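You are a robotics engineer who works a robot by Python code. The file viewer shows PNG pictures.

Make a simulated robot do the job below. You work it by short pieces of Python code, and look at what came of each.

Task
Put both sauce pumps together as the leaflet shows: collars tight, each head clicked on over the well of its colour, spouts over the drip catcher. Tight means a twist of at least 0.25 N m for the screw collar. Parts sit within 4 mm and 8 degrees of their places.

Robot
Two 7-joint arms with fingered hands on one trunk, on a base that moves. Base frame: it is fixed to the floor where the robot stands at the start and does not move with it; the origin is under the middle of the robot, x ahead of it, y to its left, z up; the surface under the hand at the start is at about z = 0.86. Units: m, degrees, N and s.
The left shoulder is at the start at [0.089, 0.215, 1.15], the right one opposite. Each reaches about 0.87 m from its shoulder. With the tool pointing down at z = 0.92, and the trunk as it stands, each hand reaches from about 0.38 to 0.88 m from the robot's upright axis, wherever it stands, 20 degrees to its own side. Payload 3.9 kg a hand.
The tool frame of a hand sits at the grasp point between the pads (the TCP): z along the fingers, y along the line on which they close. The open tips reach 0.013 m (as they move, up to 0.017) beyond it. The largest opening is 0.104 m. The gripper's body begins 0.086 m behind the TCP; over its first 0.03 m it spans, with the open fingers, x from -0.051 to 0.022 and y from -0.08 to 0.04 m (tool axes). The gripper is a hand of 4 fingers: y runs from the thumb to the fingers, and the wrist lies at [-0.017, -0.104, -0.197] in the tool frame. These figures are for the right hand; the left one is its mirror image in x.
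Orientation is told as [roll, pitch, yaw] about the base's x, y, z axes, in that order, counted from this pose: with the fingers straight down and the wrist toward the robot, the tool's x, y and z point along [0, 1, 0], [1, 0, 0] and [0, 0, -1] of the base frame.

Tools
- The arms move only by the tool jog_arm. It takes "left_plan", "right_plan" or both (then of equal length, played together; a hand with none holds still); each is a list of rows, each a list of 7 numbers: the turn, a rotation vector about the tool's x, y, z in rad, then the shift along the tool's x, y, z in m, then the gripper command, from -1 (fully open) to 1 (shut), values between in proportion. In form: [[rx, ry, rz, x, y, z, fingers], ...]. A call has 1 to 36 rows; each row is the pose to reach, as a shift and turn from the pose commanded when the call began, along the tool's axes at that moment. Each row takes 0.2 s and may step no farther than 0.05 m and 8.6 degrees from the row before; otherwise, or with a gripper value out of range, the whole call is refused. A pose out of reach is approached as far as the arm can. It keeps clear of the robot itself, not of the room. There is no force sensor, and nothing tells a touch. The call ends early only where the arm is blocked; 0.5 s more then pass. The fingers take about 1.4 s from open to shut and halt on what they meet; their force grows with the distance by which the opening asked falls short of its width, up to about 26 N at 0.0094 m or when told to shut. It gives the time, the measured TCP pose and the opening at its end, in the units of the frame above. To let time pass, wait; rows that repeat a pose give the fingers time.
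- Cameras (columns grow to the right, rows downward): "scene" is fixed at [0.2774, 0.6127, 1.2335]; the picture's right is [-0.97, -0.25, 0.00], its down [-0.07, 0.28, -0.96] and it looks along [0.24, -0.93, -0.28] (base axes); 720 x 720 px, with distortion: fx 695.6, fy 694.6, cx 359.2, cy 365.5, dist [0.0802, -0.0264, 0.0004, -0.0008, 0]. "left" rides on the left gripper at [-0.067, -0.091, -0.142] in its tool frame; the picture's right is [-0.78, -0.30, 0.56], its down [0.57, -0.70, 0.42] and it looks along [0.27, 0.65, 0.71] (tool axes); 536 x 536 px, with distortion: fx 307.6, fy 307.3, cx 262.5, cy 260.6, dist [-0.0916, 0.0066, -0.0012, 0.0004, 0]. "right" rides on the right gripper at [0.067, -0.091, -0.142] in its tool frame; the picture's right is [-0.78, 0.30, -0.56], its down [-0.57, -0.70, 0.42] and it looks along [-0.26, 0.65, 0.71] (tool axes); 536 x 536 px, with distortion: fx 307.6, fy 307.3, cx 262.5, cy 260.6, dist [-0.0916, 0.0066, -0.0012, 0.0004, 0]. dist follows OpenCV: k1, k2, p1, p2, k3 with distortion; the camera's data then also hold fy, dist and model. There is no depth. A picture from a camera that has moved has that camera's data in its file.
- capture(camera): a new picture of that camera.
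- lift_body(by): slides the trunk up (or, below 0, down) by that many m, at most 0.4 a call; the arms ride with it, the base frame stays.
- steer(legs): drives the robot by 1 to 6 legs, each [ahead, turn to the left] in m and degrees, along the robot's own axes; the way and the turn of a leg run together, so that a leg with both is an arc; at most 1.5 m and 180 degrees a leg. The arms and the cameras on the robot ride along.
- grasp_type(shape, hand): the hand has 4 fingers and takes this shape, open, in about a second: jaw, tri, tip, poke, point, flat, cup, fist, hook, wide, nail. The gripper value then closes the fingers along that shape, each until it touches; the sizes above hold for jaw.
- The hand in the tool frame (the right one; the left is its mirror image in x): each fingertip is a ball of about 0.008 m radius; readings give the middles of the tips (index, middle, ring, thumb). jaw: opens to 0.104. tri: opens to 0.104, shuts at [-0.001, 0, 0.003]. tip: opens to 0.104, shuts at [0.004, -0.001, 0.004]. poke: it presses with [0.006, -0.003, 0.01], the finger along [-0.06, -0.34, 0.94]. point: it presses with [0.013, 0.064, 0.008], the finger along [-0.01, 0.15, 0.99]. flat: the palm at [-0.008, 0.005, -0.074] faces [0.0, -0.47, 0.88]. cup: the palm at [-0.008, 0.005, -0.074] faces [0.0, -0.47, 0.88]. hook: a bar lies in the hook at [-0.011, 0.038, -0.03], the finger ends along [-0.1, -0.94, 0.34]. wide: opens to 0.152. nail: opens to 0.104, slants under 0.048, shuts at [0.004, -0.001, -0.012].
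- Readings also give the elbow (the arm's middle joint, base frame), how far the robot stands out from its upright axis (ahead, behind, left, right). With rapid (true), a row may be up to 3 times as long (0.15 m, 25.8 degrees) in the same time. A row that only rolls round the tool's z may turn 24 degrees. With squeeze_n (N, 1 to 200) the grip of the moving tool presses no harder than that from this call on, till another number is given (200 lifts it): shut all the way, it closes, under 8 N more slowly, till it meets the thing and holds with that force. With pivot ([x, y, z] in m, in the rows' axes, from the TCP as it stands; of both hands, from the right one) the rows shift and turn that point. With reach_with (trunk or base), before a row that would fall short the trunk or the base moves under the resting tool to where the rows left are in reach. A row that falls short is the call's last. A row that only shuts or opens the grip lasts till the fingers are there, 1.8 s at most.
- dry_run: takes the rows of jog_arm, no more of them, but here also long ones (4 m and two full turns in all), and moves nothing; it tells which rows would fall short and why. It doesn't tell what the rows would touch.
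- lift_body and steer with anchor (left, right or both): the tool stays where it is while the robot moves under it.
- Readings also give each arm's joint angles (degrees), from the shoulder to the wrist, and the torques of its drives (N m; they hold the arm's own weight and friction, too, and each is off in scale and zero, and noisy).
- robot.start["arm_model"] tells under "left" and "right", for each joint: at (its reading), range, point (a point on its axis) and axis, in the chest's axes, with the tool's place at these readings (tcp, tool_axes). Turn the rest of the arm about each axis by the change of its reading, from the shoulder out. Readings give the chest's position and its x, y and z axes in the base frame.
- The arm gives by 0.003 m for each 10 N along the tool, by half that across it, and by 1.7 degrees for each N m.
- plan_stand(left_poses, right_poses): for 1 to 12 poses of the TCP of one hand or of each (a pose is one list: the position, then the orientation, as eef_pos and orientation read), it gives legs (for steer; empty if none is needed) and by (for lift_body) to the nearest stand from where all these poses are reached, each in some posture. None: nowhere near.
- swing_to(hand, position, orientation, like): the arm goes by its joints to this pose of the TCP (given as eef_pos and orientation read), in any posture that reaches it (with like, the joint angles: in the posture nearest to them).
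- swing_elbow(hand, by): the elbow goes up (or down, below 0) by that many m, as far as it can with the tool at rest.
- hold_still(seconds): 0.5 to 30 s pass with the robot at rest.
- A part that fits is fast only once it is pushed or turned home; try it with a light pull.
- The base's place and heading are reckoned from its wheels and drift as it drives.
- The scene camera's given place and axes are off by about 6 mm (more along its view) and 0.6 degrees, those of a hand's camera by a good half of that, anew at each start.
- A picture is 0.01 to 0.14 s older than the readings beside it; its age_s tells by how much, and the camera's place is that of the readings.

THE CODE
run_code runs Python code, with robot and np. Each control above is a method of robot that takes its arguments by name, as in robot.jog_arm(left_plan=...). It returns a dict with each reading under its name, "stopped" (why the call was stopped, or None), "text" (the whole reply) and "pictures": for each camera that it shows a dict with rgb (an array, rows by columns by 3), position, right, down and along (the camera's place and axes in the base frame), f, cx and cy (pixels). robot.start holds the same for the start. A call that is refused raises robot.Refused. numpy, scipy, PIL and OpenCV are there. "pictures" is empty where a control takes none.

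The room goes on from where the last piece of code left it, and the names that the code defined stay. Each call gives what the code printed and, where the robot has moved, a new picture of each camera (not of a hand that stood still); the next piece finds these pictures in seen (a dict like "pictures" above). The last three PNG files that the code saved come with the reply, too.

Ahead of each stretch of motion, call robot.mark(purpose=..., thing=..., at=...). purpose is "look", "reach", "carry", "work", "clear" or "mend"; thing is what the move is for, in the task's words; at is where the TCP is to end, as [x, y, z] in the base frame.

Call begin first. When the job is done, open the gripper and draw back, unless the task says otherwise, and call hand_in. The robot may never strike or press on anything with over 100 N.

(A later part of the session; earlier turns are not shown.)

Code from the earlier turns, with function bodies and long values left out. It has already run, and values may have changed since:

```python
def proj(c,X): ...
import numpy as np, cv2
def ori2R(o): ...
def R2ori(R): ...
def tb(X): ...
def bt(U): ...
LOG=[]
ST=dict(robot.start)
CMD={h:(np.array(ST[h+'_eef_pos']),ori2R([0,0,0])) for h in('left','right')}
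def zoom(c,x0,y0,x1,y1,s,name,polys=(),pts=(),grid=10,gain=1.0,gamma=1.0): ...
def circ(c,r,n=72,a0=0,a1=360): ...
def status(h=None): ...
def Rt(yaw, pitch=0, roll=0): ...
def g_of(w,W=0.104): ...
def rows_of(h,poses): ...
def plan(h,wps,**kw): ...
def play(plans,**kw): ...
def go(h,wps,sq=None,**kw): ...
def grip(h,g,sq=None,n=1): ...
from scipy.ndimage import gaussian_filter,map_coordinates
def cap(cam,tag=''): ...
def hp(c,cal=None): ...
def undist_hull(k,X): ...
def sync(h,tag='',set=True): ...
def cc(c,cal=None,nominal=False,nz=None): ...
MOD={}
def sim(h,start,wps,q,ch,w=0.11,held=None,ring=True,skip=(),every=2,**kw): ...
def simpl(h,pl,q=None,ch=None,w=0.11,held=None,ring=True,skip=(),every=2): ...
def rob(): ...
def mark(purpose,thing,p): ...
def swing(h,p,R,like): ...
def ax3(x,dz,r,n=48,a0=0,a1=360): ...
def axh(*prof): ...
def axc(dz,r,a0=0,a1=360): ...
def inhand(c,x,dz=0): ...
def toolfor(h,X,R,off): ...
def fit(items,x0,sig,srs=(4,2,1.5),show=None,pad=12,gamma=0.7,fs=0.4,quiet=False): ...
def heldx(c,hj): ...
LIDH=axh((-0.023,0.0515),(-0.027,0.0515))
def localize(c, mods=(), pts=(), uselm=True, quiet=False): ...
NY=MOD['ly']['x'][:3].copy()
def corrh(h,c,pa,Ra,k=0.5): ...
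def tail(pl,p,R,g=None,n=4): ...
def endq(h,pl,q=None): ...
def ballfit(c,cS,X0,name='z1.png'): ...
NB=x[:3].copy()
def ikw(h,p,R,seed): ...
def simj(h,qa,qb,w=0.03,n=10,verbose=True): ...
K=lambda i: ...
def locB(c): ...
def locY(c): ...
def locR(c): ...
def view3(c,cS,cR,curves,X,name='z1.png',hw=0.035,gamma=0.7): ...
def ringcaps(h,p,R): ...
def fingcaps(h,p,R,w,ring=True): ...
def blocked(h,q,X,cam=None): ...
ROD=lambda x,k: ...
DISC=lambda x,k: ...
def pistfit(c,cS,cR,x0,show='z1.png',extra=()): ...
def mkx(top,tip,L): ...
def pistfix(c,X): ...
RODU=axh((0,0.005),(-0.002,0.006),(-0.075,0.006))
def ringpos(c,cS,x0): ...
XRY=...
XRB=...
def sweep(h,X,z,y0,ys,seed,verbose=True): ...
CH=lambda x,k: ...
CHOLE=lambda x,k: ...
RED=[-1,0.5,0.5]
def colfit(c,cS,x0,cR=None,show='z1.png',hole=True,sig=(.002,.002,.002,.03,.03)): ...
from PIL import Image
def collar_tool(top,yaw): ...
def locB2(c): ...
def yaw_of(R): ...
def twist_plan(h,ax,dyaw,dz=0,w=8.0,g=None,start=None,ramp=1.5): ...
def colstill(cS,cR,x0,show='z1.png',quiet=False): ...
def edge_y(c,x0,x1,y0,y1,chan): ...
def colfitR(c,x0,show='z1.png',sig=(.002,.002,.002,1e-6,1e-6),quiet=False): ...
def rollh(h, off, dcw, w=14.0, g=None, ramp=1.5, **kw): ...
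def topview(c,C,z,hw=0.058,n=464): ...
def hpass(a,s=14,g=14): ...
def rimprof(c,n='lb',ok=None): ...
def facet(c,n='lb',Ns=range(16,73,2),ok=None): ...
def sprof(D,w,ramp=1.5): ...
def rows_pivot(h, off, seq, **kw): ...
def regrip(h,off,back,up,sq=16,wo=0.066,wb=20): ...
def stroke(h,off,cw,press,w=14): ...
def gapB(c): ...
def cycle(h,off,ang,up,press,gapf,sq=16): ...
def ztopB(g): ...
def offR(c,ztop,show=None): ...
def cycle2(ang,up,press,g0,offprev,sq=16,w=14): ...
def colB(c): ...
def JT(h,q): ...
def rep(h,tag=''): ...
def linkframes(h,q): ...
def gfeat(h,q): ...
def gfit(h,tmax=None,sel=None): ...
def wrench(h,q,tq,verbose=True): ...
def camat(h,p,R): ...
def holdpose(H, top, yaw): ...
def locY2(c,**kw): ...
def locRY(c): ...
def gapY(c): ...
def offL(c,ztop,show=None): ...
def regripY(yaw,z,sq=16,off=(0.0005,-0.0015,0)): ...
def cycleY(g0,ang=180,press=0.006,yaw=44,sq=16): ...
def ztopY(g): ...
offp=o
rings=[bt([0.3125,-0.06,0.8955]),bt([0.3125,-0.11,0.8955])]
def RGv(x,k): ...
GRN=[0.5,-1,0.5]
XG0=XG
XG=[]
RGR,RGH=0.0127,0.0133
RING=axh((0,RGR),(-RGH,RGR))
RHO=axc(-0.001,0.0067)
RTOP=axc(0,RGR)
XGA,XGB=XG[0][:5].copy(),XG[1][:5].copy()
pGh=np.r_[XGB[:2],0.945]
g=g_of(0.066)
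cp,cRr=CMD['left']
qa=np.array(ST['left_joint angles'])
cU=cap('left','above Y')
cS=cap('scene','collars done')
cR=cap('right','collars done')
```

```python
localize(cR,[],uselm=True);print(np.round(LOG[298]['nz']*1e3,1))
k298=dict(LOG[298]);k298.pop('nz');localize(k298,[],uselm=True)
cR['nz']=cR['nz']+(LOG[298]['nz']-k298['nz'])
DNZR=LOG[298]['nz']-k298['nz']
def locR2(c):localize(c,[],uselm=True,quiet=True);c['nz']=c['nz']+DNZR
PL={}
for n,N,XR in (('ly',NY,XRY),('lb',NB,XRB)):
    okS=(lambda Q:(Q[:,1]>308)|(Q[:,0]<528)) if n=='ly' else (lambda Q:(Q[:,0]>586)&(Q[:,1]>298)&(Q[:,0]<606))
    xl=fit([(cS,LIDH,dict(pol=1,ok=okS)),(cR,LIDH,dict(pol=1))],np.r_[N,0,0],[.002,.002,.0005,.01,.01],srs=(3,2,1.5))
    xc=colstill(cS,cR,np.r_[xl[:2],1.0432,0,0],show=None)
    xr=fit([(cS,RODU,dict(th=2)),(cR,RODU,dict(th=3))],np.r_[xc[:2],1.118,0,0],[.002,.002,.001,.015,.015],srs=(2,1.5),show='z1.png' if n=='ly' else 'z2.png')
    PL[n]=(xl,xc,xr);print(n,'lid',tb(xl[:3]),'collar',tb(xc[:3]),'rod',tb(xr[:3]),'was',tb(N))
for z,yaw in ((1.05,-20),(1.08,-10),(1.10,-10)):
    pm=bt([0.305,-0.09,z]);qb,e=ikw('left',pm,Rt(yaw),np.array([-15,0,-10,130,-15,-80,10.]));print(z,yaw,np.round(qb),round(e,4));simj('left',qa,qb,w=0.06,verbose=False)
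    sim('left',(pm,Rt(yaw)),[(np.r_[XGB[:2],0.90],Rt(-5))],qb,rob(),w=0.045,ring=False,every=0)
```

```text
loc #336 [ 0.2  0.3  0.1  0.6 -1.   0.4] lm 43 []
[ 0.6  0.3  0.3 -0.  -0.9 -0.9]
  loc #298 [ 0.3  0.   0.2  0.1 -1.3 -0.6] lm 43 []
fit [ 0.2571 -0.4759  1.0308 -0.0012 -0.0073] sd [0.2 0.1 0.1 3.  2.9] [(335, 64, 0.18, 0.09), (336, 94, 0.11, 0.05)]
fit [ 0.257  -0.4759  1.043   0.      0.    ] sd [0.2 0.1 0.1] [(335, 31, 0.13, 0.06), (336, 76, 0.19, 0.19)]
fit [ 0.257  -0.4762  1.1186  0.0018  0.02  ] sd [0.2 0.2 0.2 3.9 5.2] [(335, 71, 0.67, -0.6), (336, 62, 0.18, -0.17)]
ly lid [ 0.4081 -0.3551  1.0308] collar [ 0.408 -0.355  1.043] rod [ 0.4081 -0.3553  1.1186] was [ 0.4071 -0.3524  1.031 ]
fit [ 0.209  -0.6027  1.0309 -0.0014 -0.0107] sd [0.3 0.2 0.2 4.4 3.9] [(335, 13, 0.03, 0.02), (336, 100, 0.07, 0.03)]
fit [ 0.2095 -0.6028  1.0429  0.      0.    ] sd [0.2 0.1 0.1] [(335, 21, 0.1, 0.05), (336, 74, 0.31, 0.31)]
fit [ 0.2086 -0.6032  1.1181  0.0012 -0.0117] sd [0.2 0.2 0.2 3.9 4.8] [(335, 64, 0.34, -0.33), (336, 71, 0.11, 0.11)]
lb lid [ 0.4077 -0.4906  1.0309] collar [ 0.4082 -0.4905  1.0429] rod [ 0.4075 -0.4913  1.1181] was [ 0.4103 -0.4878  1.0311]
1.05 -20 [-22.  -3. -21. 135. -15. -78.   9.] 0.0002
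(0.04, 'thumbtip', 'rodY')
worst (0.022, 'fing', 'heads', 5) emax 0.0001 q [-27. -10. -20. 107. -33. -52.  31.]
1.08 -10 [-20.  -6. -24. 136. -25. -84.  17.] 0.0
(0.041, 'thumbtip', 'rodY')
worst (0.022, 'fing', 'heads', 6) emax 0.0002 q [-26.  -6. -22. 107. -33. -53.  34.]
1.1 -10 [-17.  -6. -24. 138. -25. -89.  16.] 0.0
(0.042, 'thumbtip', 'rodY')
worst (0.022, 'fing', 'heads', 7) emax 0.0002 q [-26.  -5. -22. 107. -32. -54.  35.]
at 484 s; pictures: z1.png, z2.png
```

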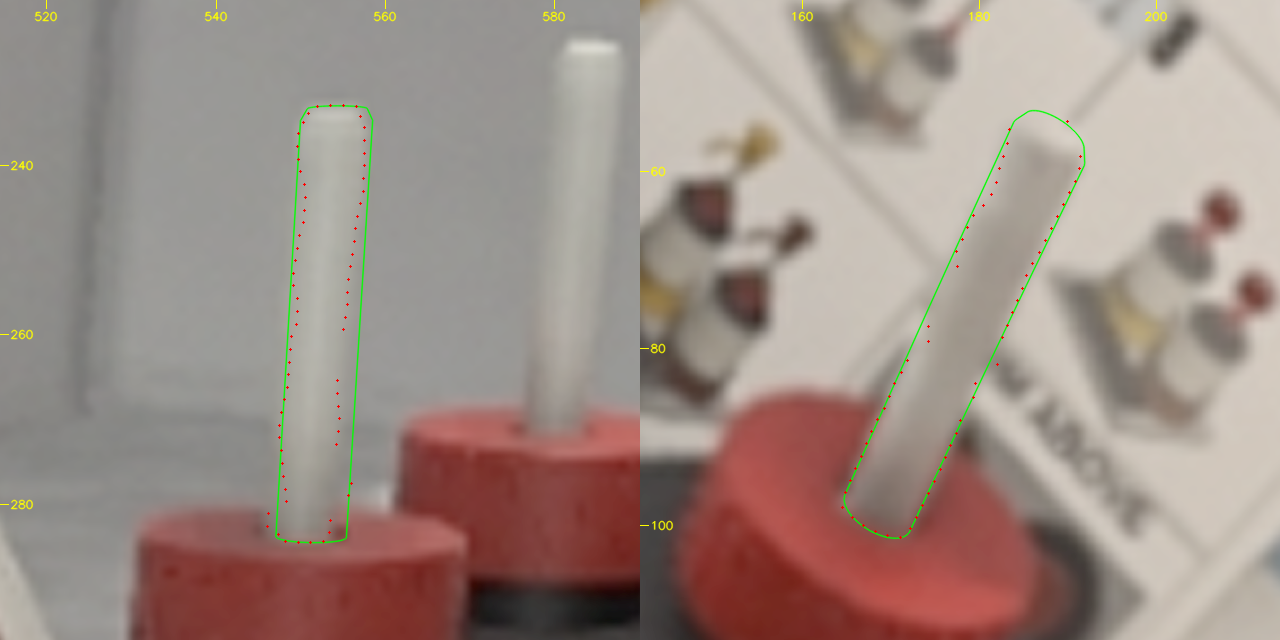

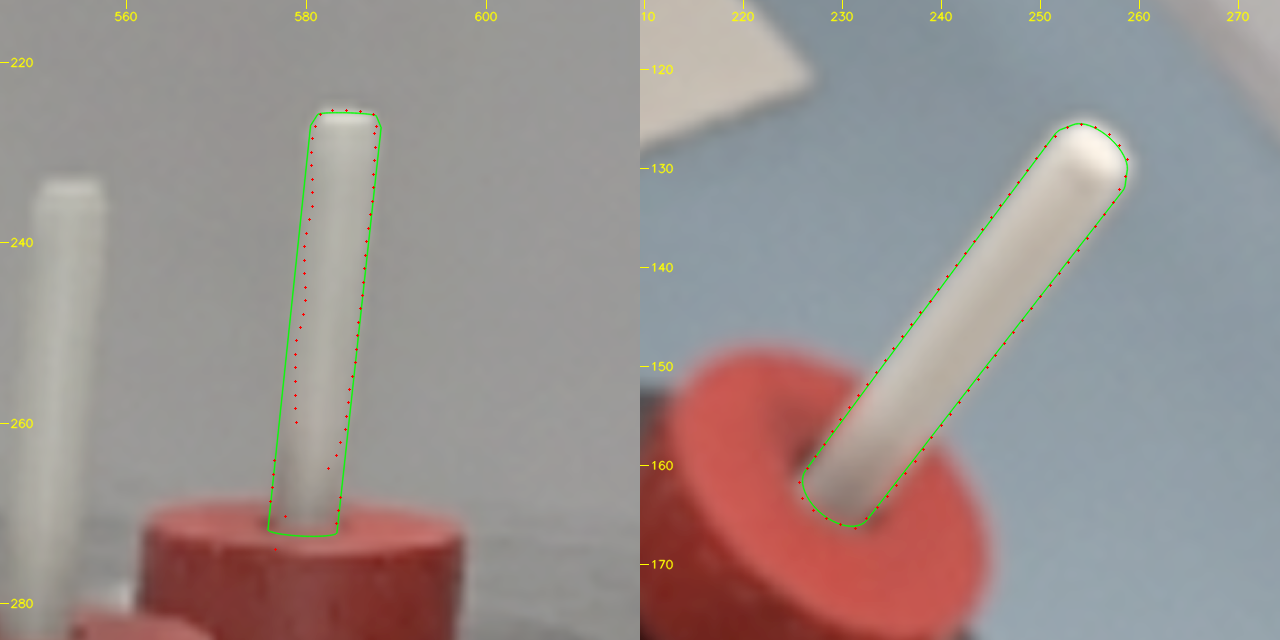

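```python
for n in MOD:print(n,np.round(tb(MOD[n]['x'][:3]),4),{k:(v if k!='obs' else len(v)) for k,v in MOD[n].items() if k not in('x',) and not isinstance(v,list)}, list(MOD[n].keys()))
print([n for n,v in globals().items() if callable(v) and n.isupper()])
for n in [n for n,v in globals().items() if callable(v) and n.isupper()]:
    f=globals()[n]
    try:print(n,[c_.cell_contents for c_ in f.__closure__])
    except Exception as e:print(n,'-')
```

```text
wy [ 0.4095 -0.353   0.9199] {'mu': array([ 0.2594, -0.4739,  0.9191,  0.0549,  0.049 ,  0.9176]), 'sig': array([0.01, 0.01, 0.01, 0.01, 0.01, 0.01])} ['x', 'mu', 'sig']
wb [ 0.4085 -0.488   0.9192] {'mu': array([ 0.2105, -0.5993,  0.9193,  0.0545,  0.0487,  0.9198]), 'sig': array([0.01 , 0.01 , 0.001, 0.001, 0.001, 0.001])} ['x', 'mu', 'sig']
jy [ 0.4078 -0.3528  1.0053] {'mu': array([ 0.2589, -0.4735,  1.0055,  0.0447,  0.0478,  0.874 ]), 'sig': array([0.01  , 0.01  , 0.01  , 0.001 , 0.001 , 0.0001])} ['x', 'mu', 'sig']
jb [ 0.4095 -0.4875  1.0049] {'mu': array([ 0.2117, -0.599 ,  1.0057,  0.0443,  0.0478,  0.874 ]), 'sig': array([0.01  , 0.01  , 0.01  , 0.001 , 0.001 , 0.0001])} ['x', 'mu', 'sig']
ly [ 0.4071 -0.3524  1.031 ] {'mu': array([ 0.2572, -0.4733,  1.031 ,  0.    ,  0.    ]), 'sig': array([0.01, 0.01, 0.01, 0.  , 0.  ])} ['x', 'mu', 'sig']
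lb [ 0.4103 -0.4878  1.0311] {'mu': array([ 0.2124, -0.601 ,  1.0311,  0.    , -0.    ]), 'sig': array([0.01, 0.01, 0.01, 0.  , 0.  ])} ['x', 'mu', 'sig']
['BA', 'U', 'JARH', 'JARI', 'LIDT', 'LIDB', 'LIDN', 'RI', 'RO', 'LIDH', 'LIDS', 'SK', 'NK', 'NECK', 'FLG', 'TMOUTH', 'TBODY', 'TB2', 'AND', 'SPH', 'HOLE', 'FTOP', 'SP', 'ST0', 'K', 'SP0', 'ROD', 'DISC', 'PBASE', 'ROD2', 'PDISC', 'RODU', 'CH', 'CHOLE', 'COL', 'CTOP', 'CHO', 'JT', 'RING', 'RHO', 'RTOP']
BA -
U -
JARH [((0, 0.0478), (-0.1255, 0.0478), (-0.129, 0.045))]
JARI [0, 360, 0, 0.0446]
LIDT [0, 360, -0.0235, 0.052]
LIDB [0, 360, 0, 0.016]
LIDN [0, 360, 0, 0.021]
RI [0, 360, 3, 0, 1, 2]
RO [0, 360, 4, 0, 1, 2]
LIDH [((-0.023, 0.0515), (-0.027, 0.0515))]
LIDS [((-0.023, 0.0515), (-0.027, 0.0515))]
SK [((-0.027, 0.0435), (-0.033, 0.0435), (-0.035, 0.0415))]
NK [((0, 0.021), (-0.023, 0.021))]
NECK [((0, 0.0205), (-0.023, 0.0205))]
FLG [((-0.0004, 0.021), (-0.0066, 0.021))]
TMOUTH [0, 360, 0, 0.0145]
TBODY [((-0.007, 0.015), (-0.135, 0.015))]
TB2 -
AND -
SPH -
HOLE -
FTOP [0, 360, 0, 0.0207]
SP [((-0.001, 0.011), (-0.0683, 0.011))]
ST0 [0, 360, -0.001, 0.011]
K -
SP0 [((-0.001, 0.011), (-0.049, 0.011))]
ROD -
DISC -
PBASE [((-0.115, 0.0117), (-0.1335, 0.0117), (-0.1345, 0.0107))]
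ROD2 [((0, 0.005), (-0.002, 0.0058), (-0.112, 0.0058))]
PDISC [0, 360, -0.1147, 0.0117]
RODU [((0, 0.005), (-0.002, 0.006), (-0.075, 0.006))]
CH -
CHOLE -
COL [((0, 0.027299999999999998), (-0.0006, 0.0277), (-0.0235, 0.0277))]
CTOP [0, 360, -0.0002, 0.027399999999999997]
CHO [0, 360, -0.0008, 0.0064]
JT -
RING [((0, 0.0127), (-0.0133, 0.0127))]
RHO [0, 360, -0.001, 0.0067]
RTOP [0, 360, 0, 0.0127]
at 484 s; pictures: none, as the robot has not moved
```

```python
print(MOD['wy']['x'],MOD['wb']['x'],MOD['jy']['x'],MOD['jb']['x'])
def shift(a,b,x0,y0,x1,y1):
    A=a['rgb'].astype(np.float32).mean(2)[y0:y1,x0:x1];B=b['rgb'].astype(np.float32).mean(2)[y0:y1,x0:x1]
    A=gaussian_filter(A,0.7)-gaussian_filter(A,4);B=gaussian_filter(B,0.7)-gaussian_filter(B,4);W=np.eye(2,3,dtype=np.float32)
    try:r,W=cv2.findTransformECC(A,B,W,cv2.MOTION_TRANSLATION,(3,100,1e-6),None,1);return np.round(W[:,2],2),round(r,2)
    except Exception as e:return None
for nm,box in (('mustard',(558,368,582,392)),('bbq',(588,350,608,368)),('catcher',(578,360,648,408)),('plate',(630,362,662,400)),('headY',(515,376,552,400))):
    print(nm,shift(LOG[232],cS,*box))
print('right cam leaflet',shift(LOG[298],cR,120,0,170,70),'catcher',shift(LOG[298],cR,70,160,170,270),'heads',shift(LOG[298],cR,15,70,105,140))
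xw={n:MOD[n]['x'] for n in('wy','wb')}
def wellc(n,k,ri=True):
    x=xw[n];return [proj(k,circ(x[:3],r,60)) for r in (x[3],x[4])]
t=[]
for c_,hw in ((cR,75),(cU,85)):
    if c_ is cU:localize(cU,[])
    k=cc(c_);u,v=proj(k,(xw['wy'][:3]+xw['wb'][:3])/2+[0,0,0.03])
    t.append(cv2.resize(zoom(c_,u-hw-20,v-hw-20,u+hw+20,v+hw+20,5,None,polys=wellc('wy',k)+wellc('wb',k)+[LIDH(PL[n][0],k) for n in PL],gamma=0.7,grid=20),(950,950)))
Image.fromarray(np.hstack(t)).save('z1.png')
```

```text
[ 0.2591 -0.4746  0.9199  0.0548  0.0489  0.9185] [ 0.2107 -0.6006  0.9192  0.0546  0.0492  0.9197] [ 0.2576 -0.4737  1.0053  0.0447  0.0479  0.874 ] [ 0.2118 -0.6004  1.0049  0.0446  0.0477  0.874 ]
mustard (array([-0.13, -0.24], dtype=float32), 0.85)
bbq (array([0.04, 0.03], dtype=float32), 0.99)
catcher (array([ 0.  , -0.08], dtype=float32), 0.96)
plate (array([-0.01, -0.06], dtype=float32), 0.99)
headY (array([-0.02,  0.02], dtype=float32), 1.0)
right cam leaflet (array([0.07, 0.09], dtype=float32), 0.99) catcher (array([0.12, 0.01], dtype=float32), 0.98) heads (array([0.22, 0.15], dtype=float32), 0.86)
  loc #334 [0. 0. 0. 0. 0. 0.] lm 1 []
at 484 s; pictures: z1.png
```

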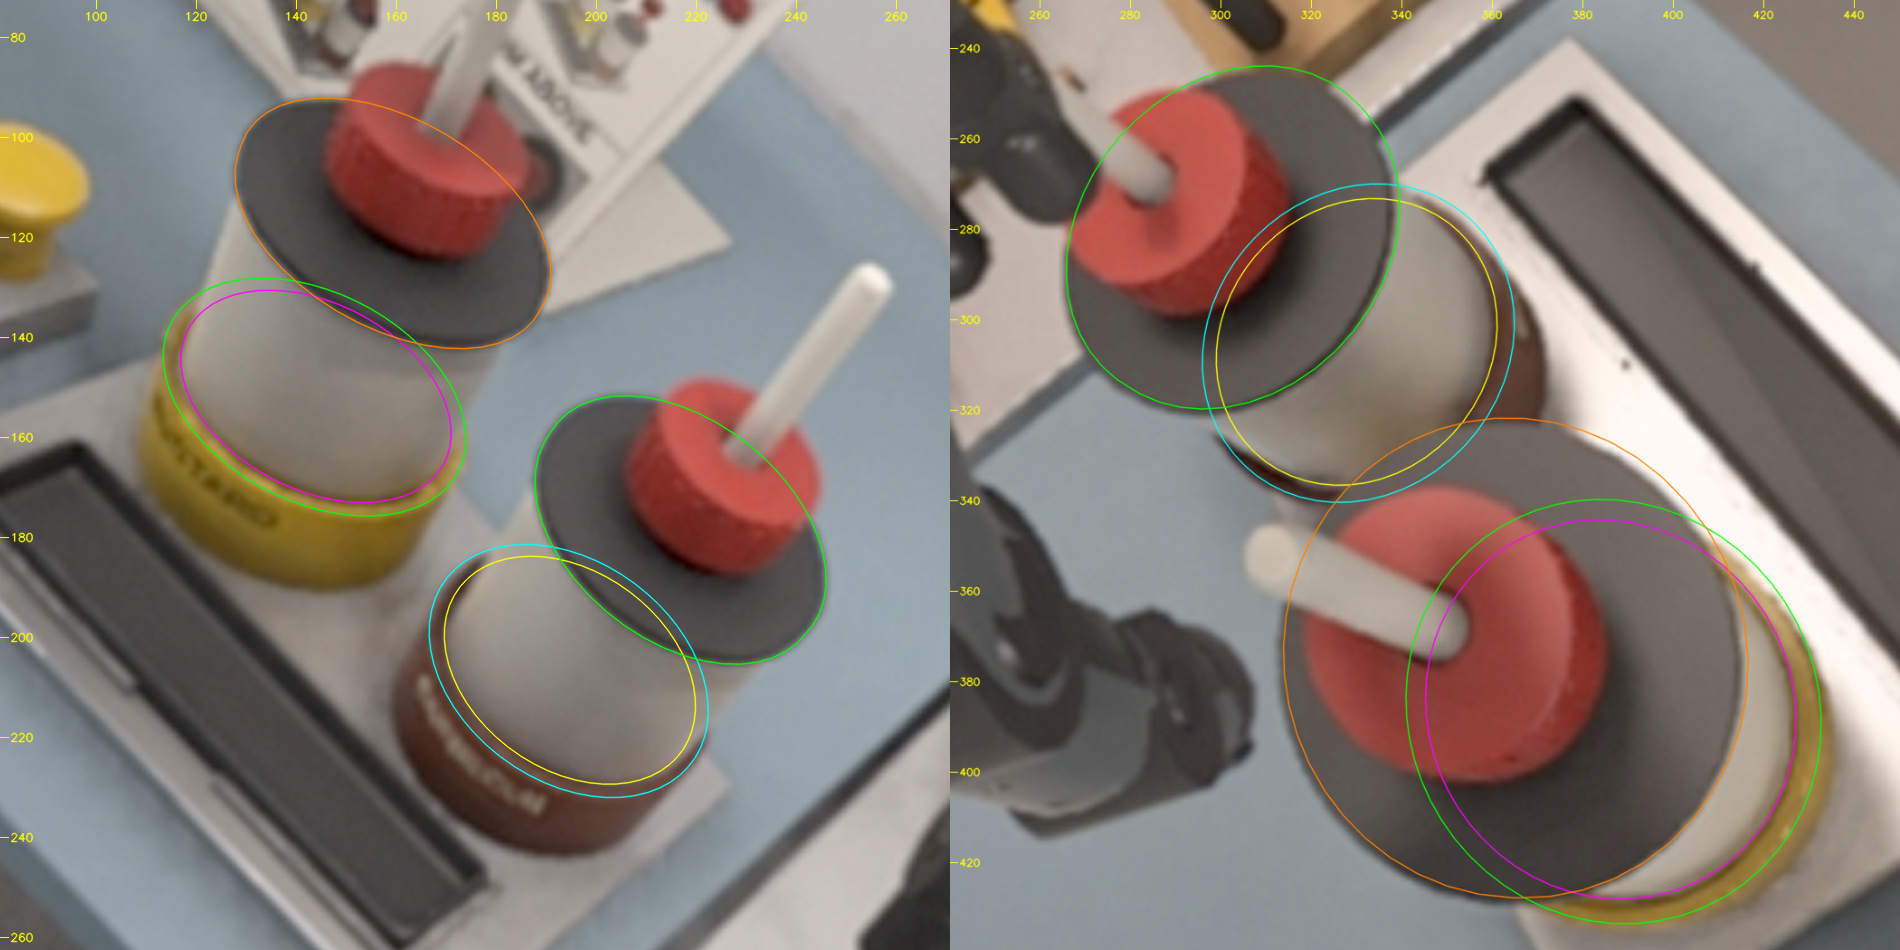

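```python
MOD['ly']['x']=np.r_[PL['ly'][0][:3],0,0];MOD['lb']['x']=np.r_[PL['lb'][0][:3],0,0]
XRY=np.r_[PL['ly'][2][:3],0,0.005];XRB=np.r_[PL['lb'][2][:3],0,-0.005]
pm=bt([0.305,-0.09,1.08]);qb,e=ikw('left',pm,Rt(-10),np.array([-15,0,-10,130,-15,-80,10.]))
mark('reach','green ring',np.r_[XGB[:2],0.9005])
swing('left',pm,Rt(-10),qb);status('left')
ph=toolfor('left',np.r_[XGB[:2],0.93],Rt(-5),[0.001,-0.0005,0])
pl=tail(plan('left',[(ph+[0,0,0.012],Rt(-5),g_of(0.044))],v=0.04),ph,Rt(-5),n=3)
simpl('left',pl,w=0.045,ring=False,every=0)
r=robot.dry_run(left_plan=rows_of('left',pl));print(r['text'][:100])
if 'short' not in r['text']:
    play({'left':pl});status('left');c=sync('left','over ringB',set=False)
```

```text
stopped None
left p [ 0.2549 -0.1915  1.0792] tb [ 0.306  -0.0895  1.0792] ori [0.1, 0.2, -30.4] w 0.0603 err mm [ 1.1  0.1 -0.8] deg [0.21 0.12 0.05]
   q [-12.9, 22.9, -28.8, 138.8, -11.1, -88.8, 41.9] elb [-0.005  0.18   1.132] tq [5.43, 1.43, 2.07, 8.07, -1.32, 0.53, 0.11]
   t 487.8 stopped None chest [-0.1749, -0.0555, 1.4016] [-0.1751, -0.056, -41.4]
worst (0.029, 'fing', 'heads', 7) emax 0.0002 q [-17.  20. -35. 115. -24. -66.  56.]
every row is in reach
left fingertips at the last pose, as now bent (base frame): [[0.284, -0.228, 0
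left p [ 0.2444 -0.2065  0.9303] tb [ 0.3014 -0.1073  0.9303] ori [0.0, 0.2, -25.7] w 0.0443 err mm [-1.6 -0.1  0.3] deg [ 0.11  0.17 -0.25]
   q [-17.9, 18.9, -34.2, 114.6, -23.6, -66.1, 55.3] elb [-0.041  0.169  1.129] tq [4.86, 0.51, 1.69, 8.98, -1.54, 0.56, 0.21]
   t 490.0 stopped None chest [-0.1751, -0.0552, 1.4016] [-0.1751, -0.056, -41.4]
left #337 true [ 0.2453 -0.2071  0.9313] tb [ 0.3024 -0.1075  0.9313] ori [ -0.2    0.18 -25.75] err [-0.7 -0.7  1.3] [-0.1   0.25 -0.15] w 0.0443
at 490 s; pictures: scene, left
```

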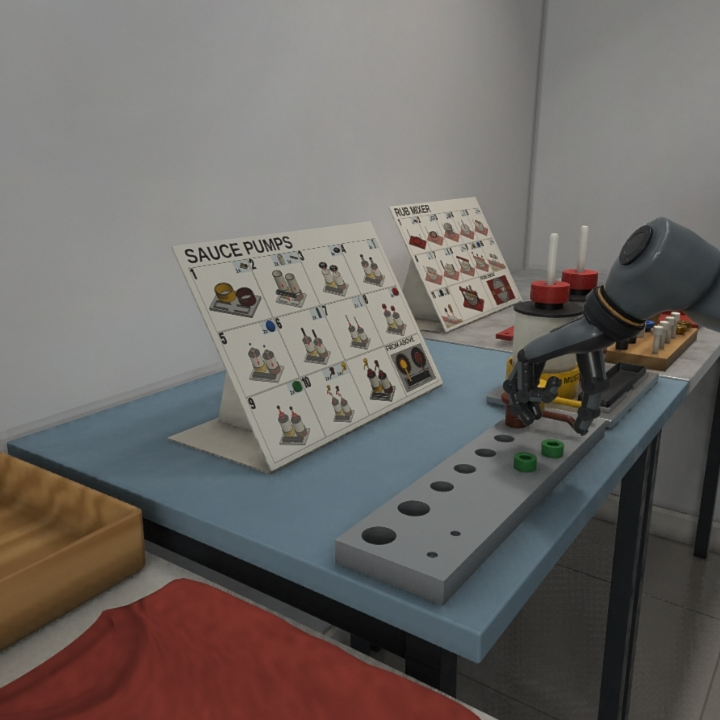

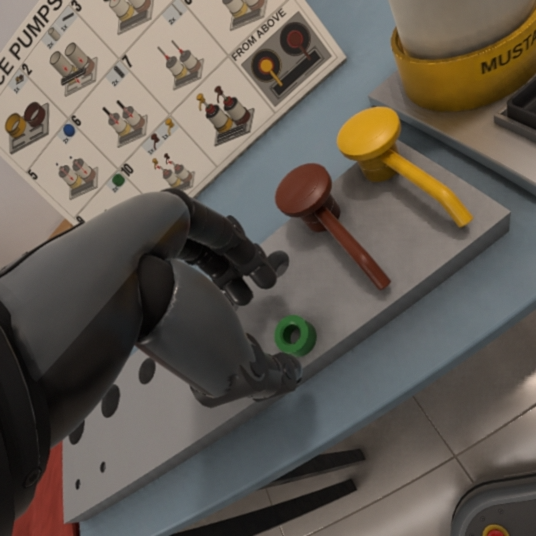

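```python
MOD['gA']={'x':XGA};MOD['gB']={'x':XGB}
localize(c,[('gB',RING,dict(chan=GRN,pol=1,th=3))])
p,R=hp(c);print('ring in tool',np.round(R.T@(XGB[:3]-p)*1e3,1),tb(p),np.round(R2ori(R),2))
cS=cap('scene');LG1=c
tips=np.array(ST['left_fingertips']);pm_,Rm_=np.array(ST['left_eef_pos']),ori2R(ST['left_orientation']);print(np.round((tips-pm_)@Rm_*1e3,1))
k=cc(cS);T=[p+R@t for t in (tips-pm_)@Rm_]
zoom(cS,495,350,615,480,8,'z1.png',polys=[RING(XGB,k)]+[proj(k,circ(t,0.008,24)) for t in T],gamma=0.6)
None
```

```text
loc #337 [ 0.4  0.7  0.3  1.7  0.4 -1. ] lm 53 [('gB', 85, 0.11)]
ring in tool [ 1.2 -0.1 34.1] [ 0.3026 -0.1067  0.9317] [ -0.13   0.24 -25.8 ]
[[  96.  -333.3  927.6]
 [ 104.3 -315.4  927.8]
 [  79.6 -281.3  985.3]
 [  45.9 -299.4  929.6]]
at 490 s; pictures: z1.png
```

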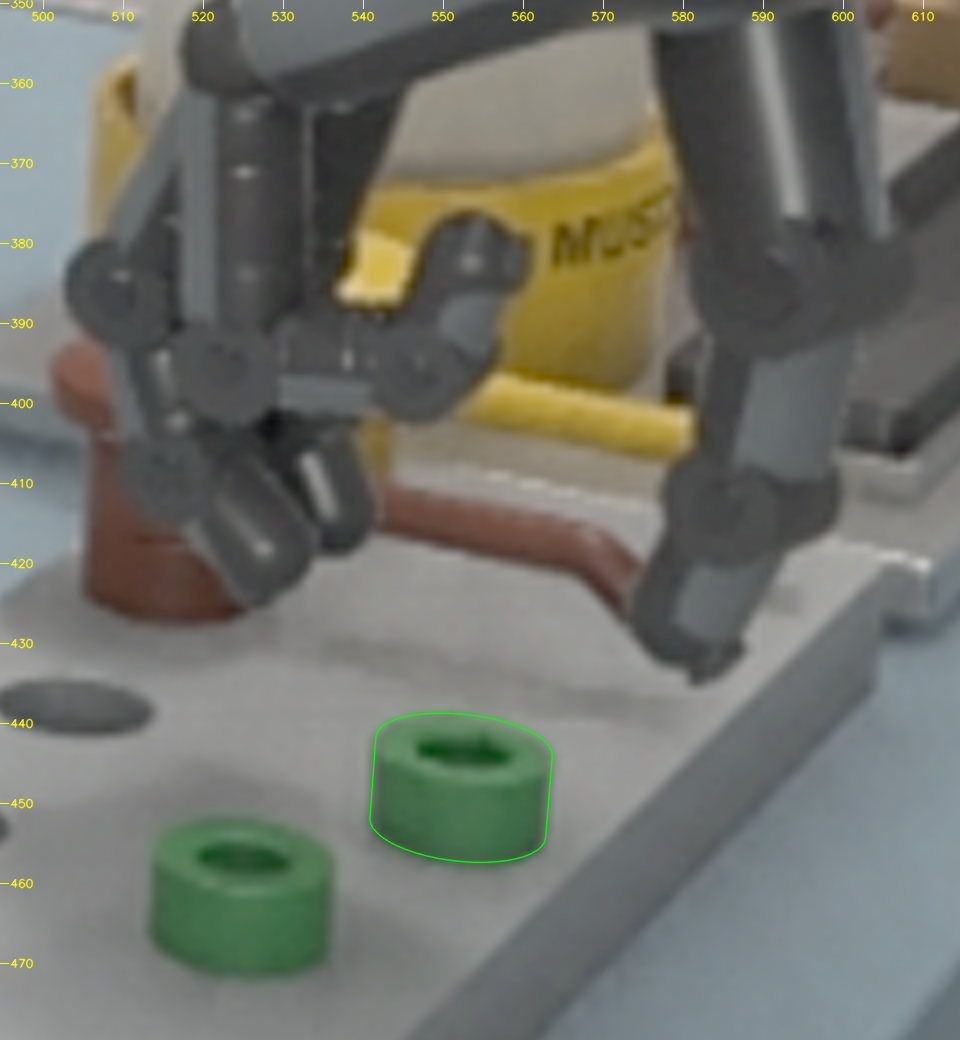

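```python
pa=toolfor('left',XGB[:3],Rt(-5),[0.001,-0.0005,0.0028]);pc,Rc=corrh('left',c,pa,Rt(-5),0.6);print(tb(pa),tb(pc))
pl=plan('left',[(pc+[0,0,0.008],Rc,g_of(0.037))],v=0.015,ramp=1.0)
play({'left':tail(pl,pc,Rc,n=3)})
grip('left',1,sq=5,n=2);status('left')
c=sync('left','ringB gripped',set=False);cS0=cap('scene')
mark('carry','green ring',np.r_[XRB[:2],1.06])
go('left',[(CMD['left'][0]+[0,0,0.025],)],v=0.012,ramp=1.0)
c=sync('left','ringB lifted',set=False);localize(c,[]);cS=cap('scene')
def ringfit(c,cS,x0,cR=None,show='z1.png',sig=(.002,.002,.002,.04,.04),hole=True):
    its=[(c,RING,dict(chan=GRN,pol=1,th=3,ok=lambda Q:Q[:,0]>Q[:,0].mean()+2))]
    if hole:its.append((c,RHO,dict(chan=GRN,pol=-1,th=3)))
    for c_ in (cS,cR):
        if c_ is not None:its.append((c_,RING,dict(chan=GRN,pol=1,th=3)))
    return fit(its,x0,list(sig),srs=(4,2,1.5),show=show)
HG=(np.array([0.001,-0.0005,0.0028]),np.array([0,0,-1.]))
xg=ringfit(c,cS,heldx(c,HG));HG=inhand(c,xg)
```

```text
[ 0.3029 -0.1066  0.9004] [ 0.3031 -0.1066  0.8994]
left p [ 0.2466 -0.2067  0.8998] tb [ 0.3035 -0.1067  0.8998] ori [0.2, -0.1, -25.6] w 0.0198 err mm [ 0.4 -0.3  0.4] deg [ 0.16 -0.02 -0.27]
   q [-17.5, 19.0, -34.9, 108.9, -25.5, -61.5, 58.6] elb [-0.037  0.166  1.129] tq [4.32, 0.02, 1.87, 9.06, -1.5, 0.46, 0.2]
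   t 493.0 stopped None chest [-0.1741, -0.0552, 1.4022] [-0.1751, -0.056, -41.4]
left #339 true [ 0.2445 -0.2064  0.9003] tb [ 0.3015 -0.1072  0.9003] ori [  0.06  -0.09 -25.69] err [-1.7 -0.   0.9] [ 0.01  0.05 -0.21] w 0.0198
left #341 true [ 0.2463 -0.2061  0.9247] tb [ 0.3031 -0.1062  0.9247] ori [  0.14  -0.09 -25.68] err [0.1 0.3 0.3] [ 0.08  0.02 -0.21] w 0.0198
  loc #341 [-0.   0.3  0.5  0.4 -1.4  0.2] lm 52 []
fit [ 0.2459 -0.2044  0.9218 -0.0894 -0.1284] sd [ 0.1  0.1  0.1  9.7 13.1] [(341, 29, 0.28, -0.03), (341, 8, 0.39, -0.39), (342, 41, 0.37, -0.34)]
  in hand: top [ 1.1 -1.   3.4] tilt deg (tool x,y) [-1.61  8.66] ref [ 1.1 -1.   3.4]
at 494 s; pictures: scene, left, z1.png
```

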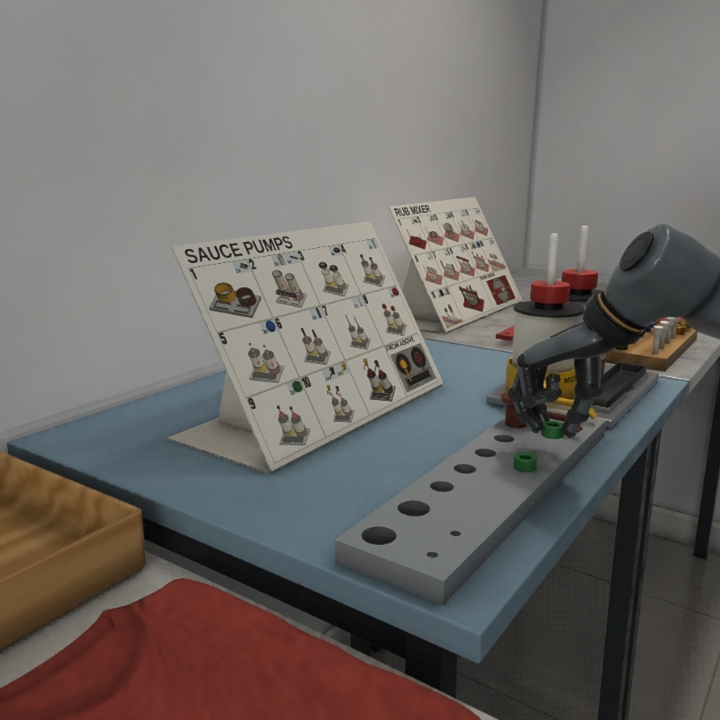

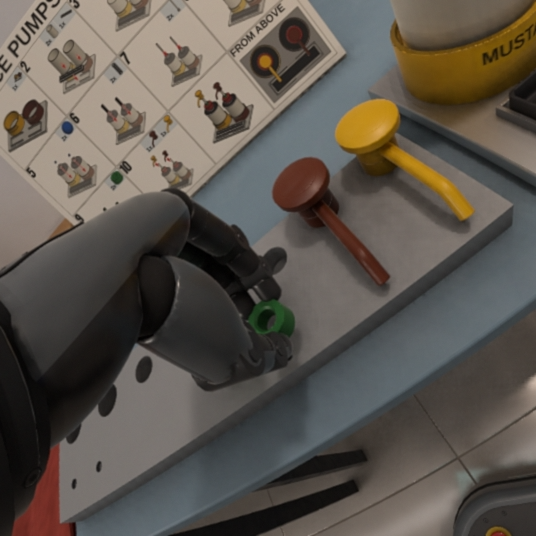

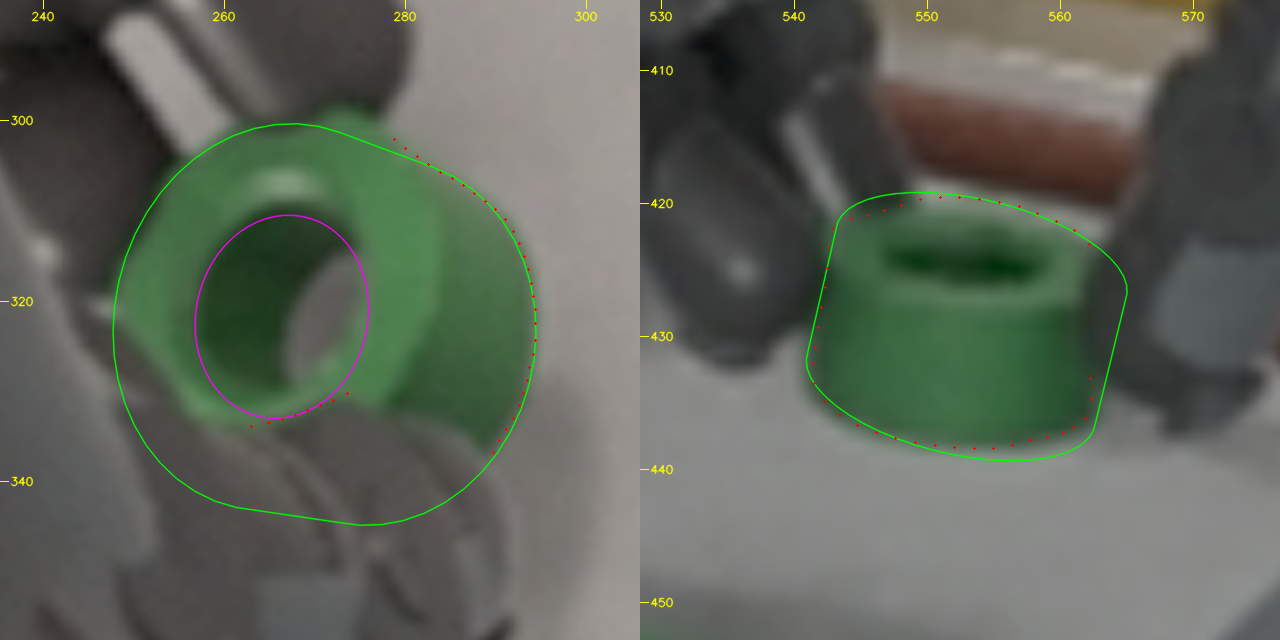

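```python
def ringfit(c,cS,x0,cR=None,show='z1.png',sig=(.002,.002,.002,.04,.04),hole=True):
    its=[(c,RING,dict(chan=GRN,pol=1,th=3,ok=lambda Q:(Q[:,0]>Q[:,0].mean()+3)&(Q[:,1]<Q[:,1].mean()+10))),
         (c,RTOP,dict(chan=[0,1,0],pol=1,th=2,ok=lambda Q:(Q[:,0]>Q[:,0].mean()+10)&(np.abs(Q[:,1]-Q[:,1].mean())<10)))]
    if hole:its.append((c,RHO,dict(chan=GRN,pol=1,th=3)))
    for c_ in (cS,cR):
        if c_ is not None:its.append((c_,RING,dict(chan=GRN,pol=1,th=3,ok=(lambda Q:(Q[:,1]>Q[:,1].mean()+3)&(np.abs(Q[:,0]-Q[:,0].mean())<0.42*np.ptp(Q[:,0]))) if c_['cam']=='scene' else None)))
    return fit(its,x0,list(sig),srs=(3,2,1.5),show=show)
HG=(np.array([0.001,0.0,0.0028]),np.array([0,0,-1.]))
xg=ringfit(c,cS,heldx(c,HG));HG=inhand(c,xg)
```

```text
fit [ 0.2475 -0.2056  0.9214  0.0365  0.0119] sd [0.1 0.  0.1 6.3 6.5] [(341, 28, 0.13, 0.01), (341, 14, 0.17, -0.06), (341, 42, 0.08, -0.01), (342, 13, 0.14, 0.05)]
  in hand: top [0.6 1.  3.8] tilt deg (tool x,y) [ 1.4  -1.68] ref [0.6 1.  3.8]
at 494 s; pictures: z1.png
```

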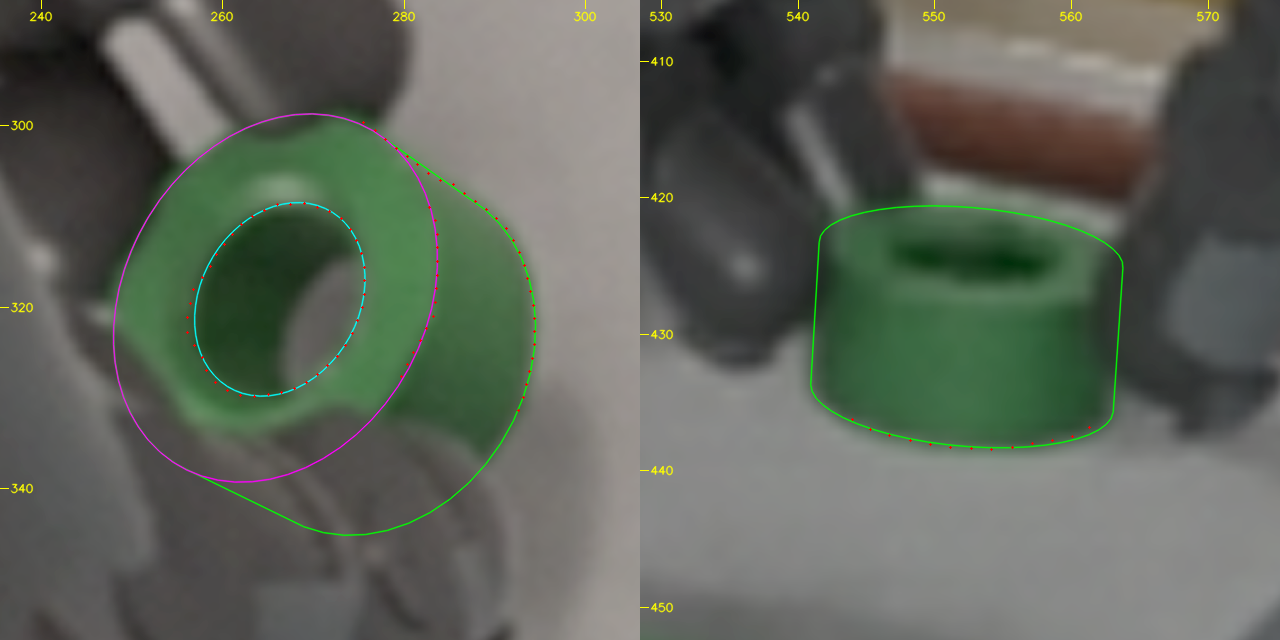

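```python
Hm=(HG[0],HG[1]*0.7+np.array([0,0,-0.3]))
ph,Rh=holdpose(Hm,np.r_[XRB[:2],1.139],-20)
wps=[(bt([0.305,-0.115,0.99]),Rt(-8)),(bt([0.33,-0.24,1.16]),Rt(-15)),(bt([0.38,-0.41,1.168]),Rt(-20)),(ph+[0,0,0.014],Rh)]
pl=tail(plan('left',wps,v=0.04,blend=0.06,ramp=2.5),ph,Rh,n=4)
q,st=simpl('left',pl,w=0.025,held=(0.008,0.010,0.014),ring=False,every=2)
r=robot.dry_run(left_plan=rows_of('left',pl));print(r['text'][:100])
if 'short' not in r['text']:
    play({'left':pl});status('left')
    c=sync('left','ringB hover',set=False);cS=cap('scene');cR=cap('right')
```

```text
[ 0.303 -0.108  0.932] [-18.  19. -35. 115. -24. -66.  56.] 0.0001 [-0.04  0.16  1.13] [(0.033, 'fing', 'heads'), (0.035, 'fing', 'heads')]
   [ 0.306 -0.122  0.986] [-15.  19. -35. 122. -21. -75.  50.] 0.0 [-0.03  0.16  1.13] [(0.048, 'fing', 'heads'), (0.057, 'fing', 'heads')]
   [ 0.314 -0.159  1.049] [ -6.  15. -36. 126. -18. -87.  45.] 0.0 [0.01 0.12 1.12] [(0.094, 'held', 'heads'), (0.098, 'fing', 'heads')]
   [ 0.323 -0.203  1.109] [  6.   9. -37. 125. -16. -98.  42.] 0.0 [0.05 0.07 1.12] [(0.121, 'fing', 'rodY'), (0.122, 'fing', 'rodY')]
   [ 0.335 -0.255  1.152] [  17.    3.  -36.  119.  -14. -104.   42.] 0.0 [0.1  0.02 1.13] [(0.085, 'fing', 'rodY'), (0.093, 'fing', 'rodY')]
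   [ 0.354 -0.322  1.164] [  28.   -2.  -36.  106.  -12. -102.   44.] 0.0 [ 0.12 -0.03  1.16] [(0.043, 'fing', 'rodY'), (0.047, 'fing', 'rodY')]
   [ 0.376 -0.394  1.166] [ 39.  -7. -35.  89.  -9. -96.  47.] 0.0 [ 0.15 -0.07  1.19] [(0.044, 'fing', 'rodY'), (0.044, 'held', 'rodY')]
   [ 0.397 -0.463  1.161] [ 51. -12. -34.  69.  -6. -87.  51.] 0.0001 [ 0.16 -0.12  1.23] [(0.024, 'held', 'rodB'), (0.029, 'fing', 'rodB')]
   [ 0.406 -0.491  1.157] [ 57. -14. -33.  58.  -5. -82.  54.] 0.0 [ 0.16 -0.14  1.26] [(0.014, 'held', 'rodB'), (0.027, 'fing', 'rodB')]
   [ 0.406 -0.491  1.147] [ 56. -14. -34.  58.  -5. -81.  54.] 0.0 [ 0.16 -0.13  1.25] [(0.004, 'held', 'rodB'), (0.018, 'fing', 'rodB')]
   [ 0.406 -0.491  1.143] [ 56. -14. -34.  58.  -5. -80.  54.] 0.0 [ 0.16 -0.13  1.25] [(-0.0, 'held', 'rodB'), (0.014, 'fing', 'rodB')]
worst (-0.0, 'held', 'rodB', 20) emax 0.0001 q [ 56. -14. -34.  58.  -5. -80.  54.]
every row is in reach
left fingertips at the last pose, as now bent (base frame): [[0.226, -0.618, 1
left p [ 0.2071 -0.603   1.1435] tb [ 0.406  -0.4915  1.1435] ori [-0.9, -1.3, -40.7] w 0.0198 err mm [-0.3 -0.1  0.7] deg [ 0.   -0.15 -0.26]
   q [66.8, 2.7, -59.9, 65.0, 23.3, -79.1, 71.1] elb [ 0.233 -0.091  1.296] tq [19.08, 1.09, 9.08, 4.91, -1.63, 0.33, 0.29]
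   t 498.7 stopped None chest [-0.174, -0.0551, 1.4027] [-0.1751, -0.056, -41.4]
left #343 true [ 0.2066 -0.6027  1.1442] tb [ 0.4055 -0.4915  1.1442] ori [ -0.9   -1.27 -40.95] err [-0.7  0.2  1.4] [-0.01 -0.12 -0.36] w 0.0198
at 499 s; pictures: scene, left
```

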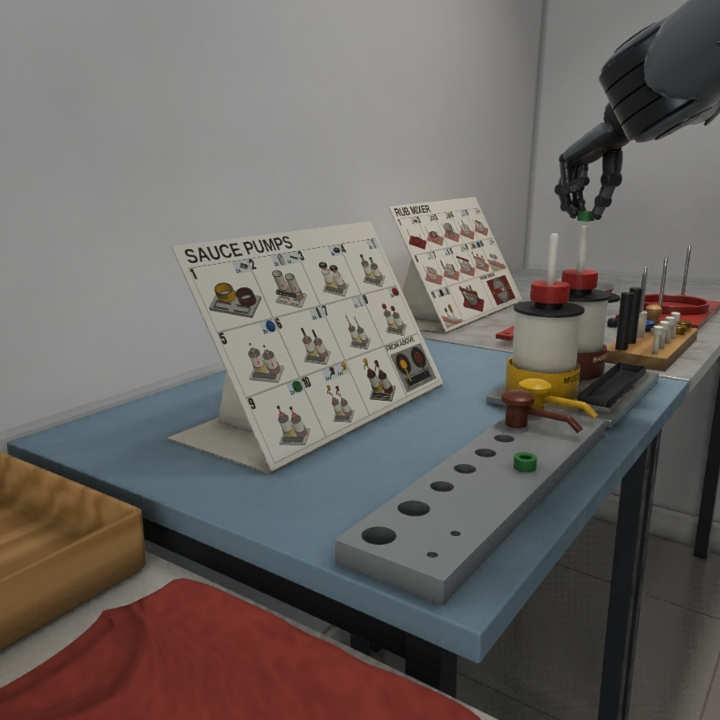

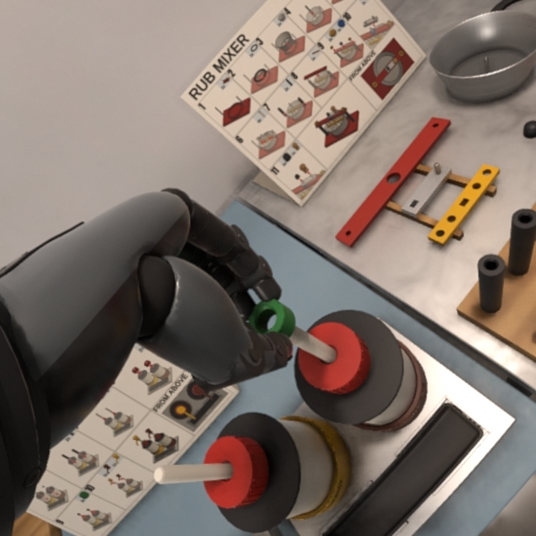

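```python
def locBY(c):localize(c,[('lb',LIDH,dict(pol=1,ok=lambda Q:(Q[:,0]>320)|(Q[:,1]>385))),('ly',LIDH,dict(pol=1,ok=lambda Q:Q[:,0]>Q[:,0].mean()-10))],uselm=True)
locBY(c);locR2(cR)
xg=ringfit(c,cS,heldx(c,HG),cR=None);HG=inhand(c,xg)
def rodfit(c,cS,cR,x0,show='z3.png',ytop=0.008):
    its=[]
    for c_ in (c,cS,cR):
        if c_ is None:continue
        k=cc(c_);a=proj(k,ax3(x0,0,0)[0]);b=proj(k,ax3(x0,-0.075,0)[0]);d=(b-a)/np.linalg.norm(b-a);L=np.linalg.norm(b-a)
        lo=0.25 if c_['cam']=='left' else -0.2
        its.append((c_,RODU,dict(th=2,ok=lambda Q,a=a,d=d,L=L,lo=lo:((Q-a)@d>lo*L)&((Q-a)@d<0.85*L))))
    return fit(its,x0,[.0015,.0015,.0005,.012,.012],srs=(2,1.5),show=show)
xr=rodfit(c,cS,cR,XRB)
print('ring bottom',tb(ax3(xg,-RGH,0)[0]),'rod',tb(xr[:3]))
view3(c,cS,cR,[(RING,xg),(RODU,xr)],np.r_[XRB[:2],1.12],name='z2.png',hw=0.03)
```

```text
loc #343 [ 0.8  0.1 -0.1  0.7 -0.9  0.7] lm 44 [('lb', 172, 0.19), ('ly', 125, 0.14)]
fit [ 0.2082 -0.603   1.1407  0.0157  0.0115] sd [0.1 0.1 0.1 6.9 5.6] [(343, 28, 0.21, -0.1), (343, 14, 0.14, 0.11), (343, 34, 0.27, -0.07), (344, 10, 0.07, -0.06)]
  in hand: top [0.2 0.8 3.5] tilt deg (tool x,y) [ 1.09 -2.37] ref [0.2 0.8 3.5]
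fit [ 0.2075 -0.6028  1.1184 -0.0045 -0.0288] sd [0.2 0.1 0.2 2.7 5.9] [(343, 40, 0.21, 0.18), (344, 47, 0.59, -0.59), (345, 55, 0.13, 0.05)]
ring bottom [ 0.4069 -0.491   1.1274] rod [ 0.4063 -0.4912  1.1184]
at 499 s; pictures: z1.png, z3.png, z2.png
```

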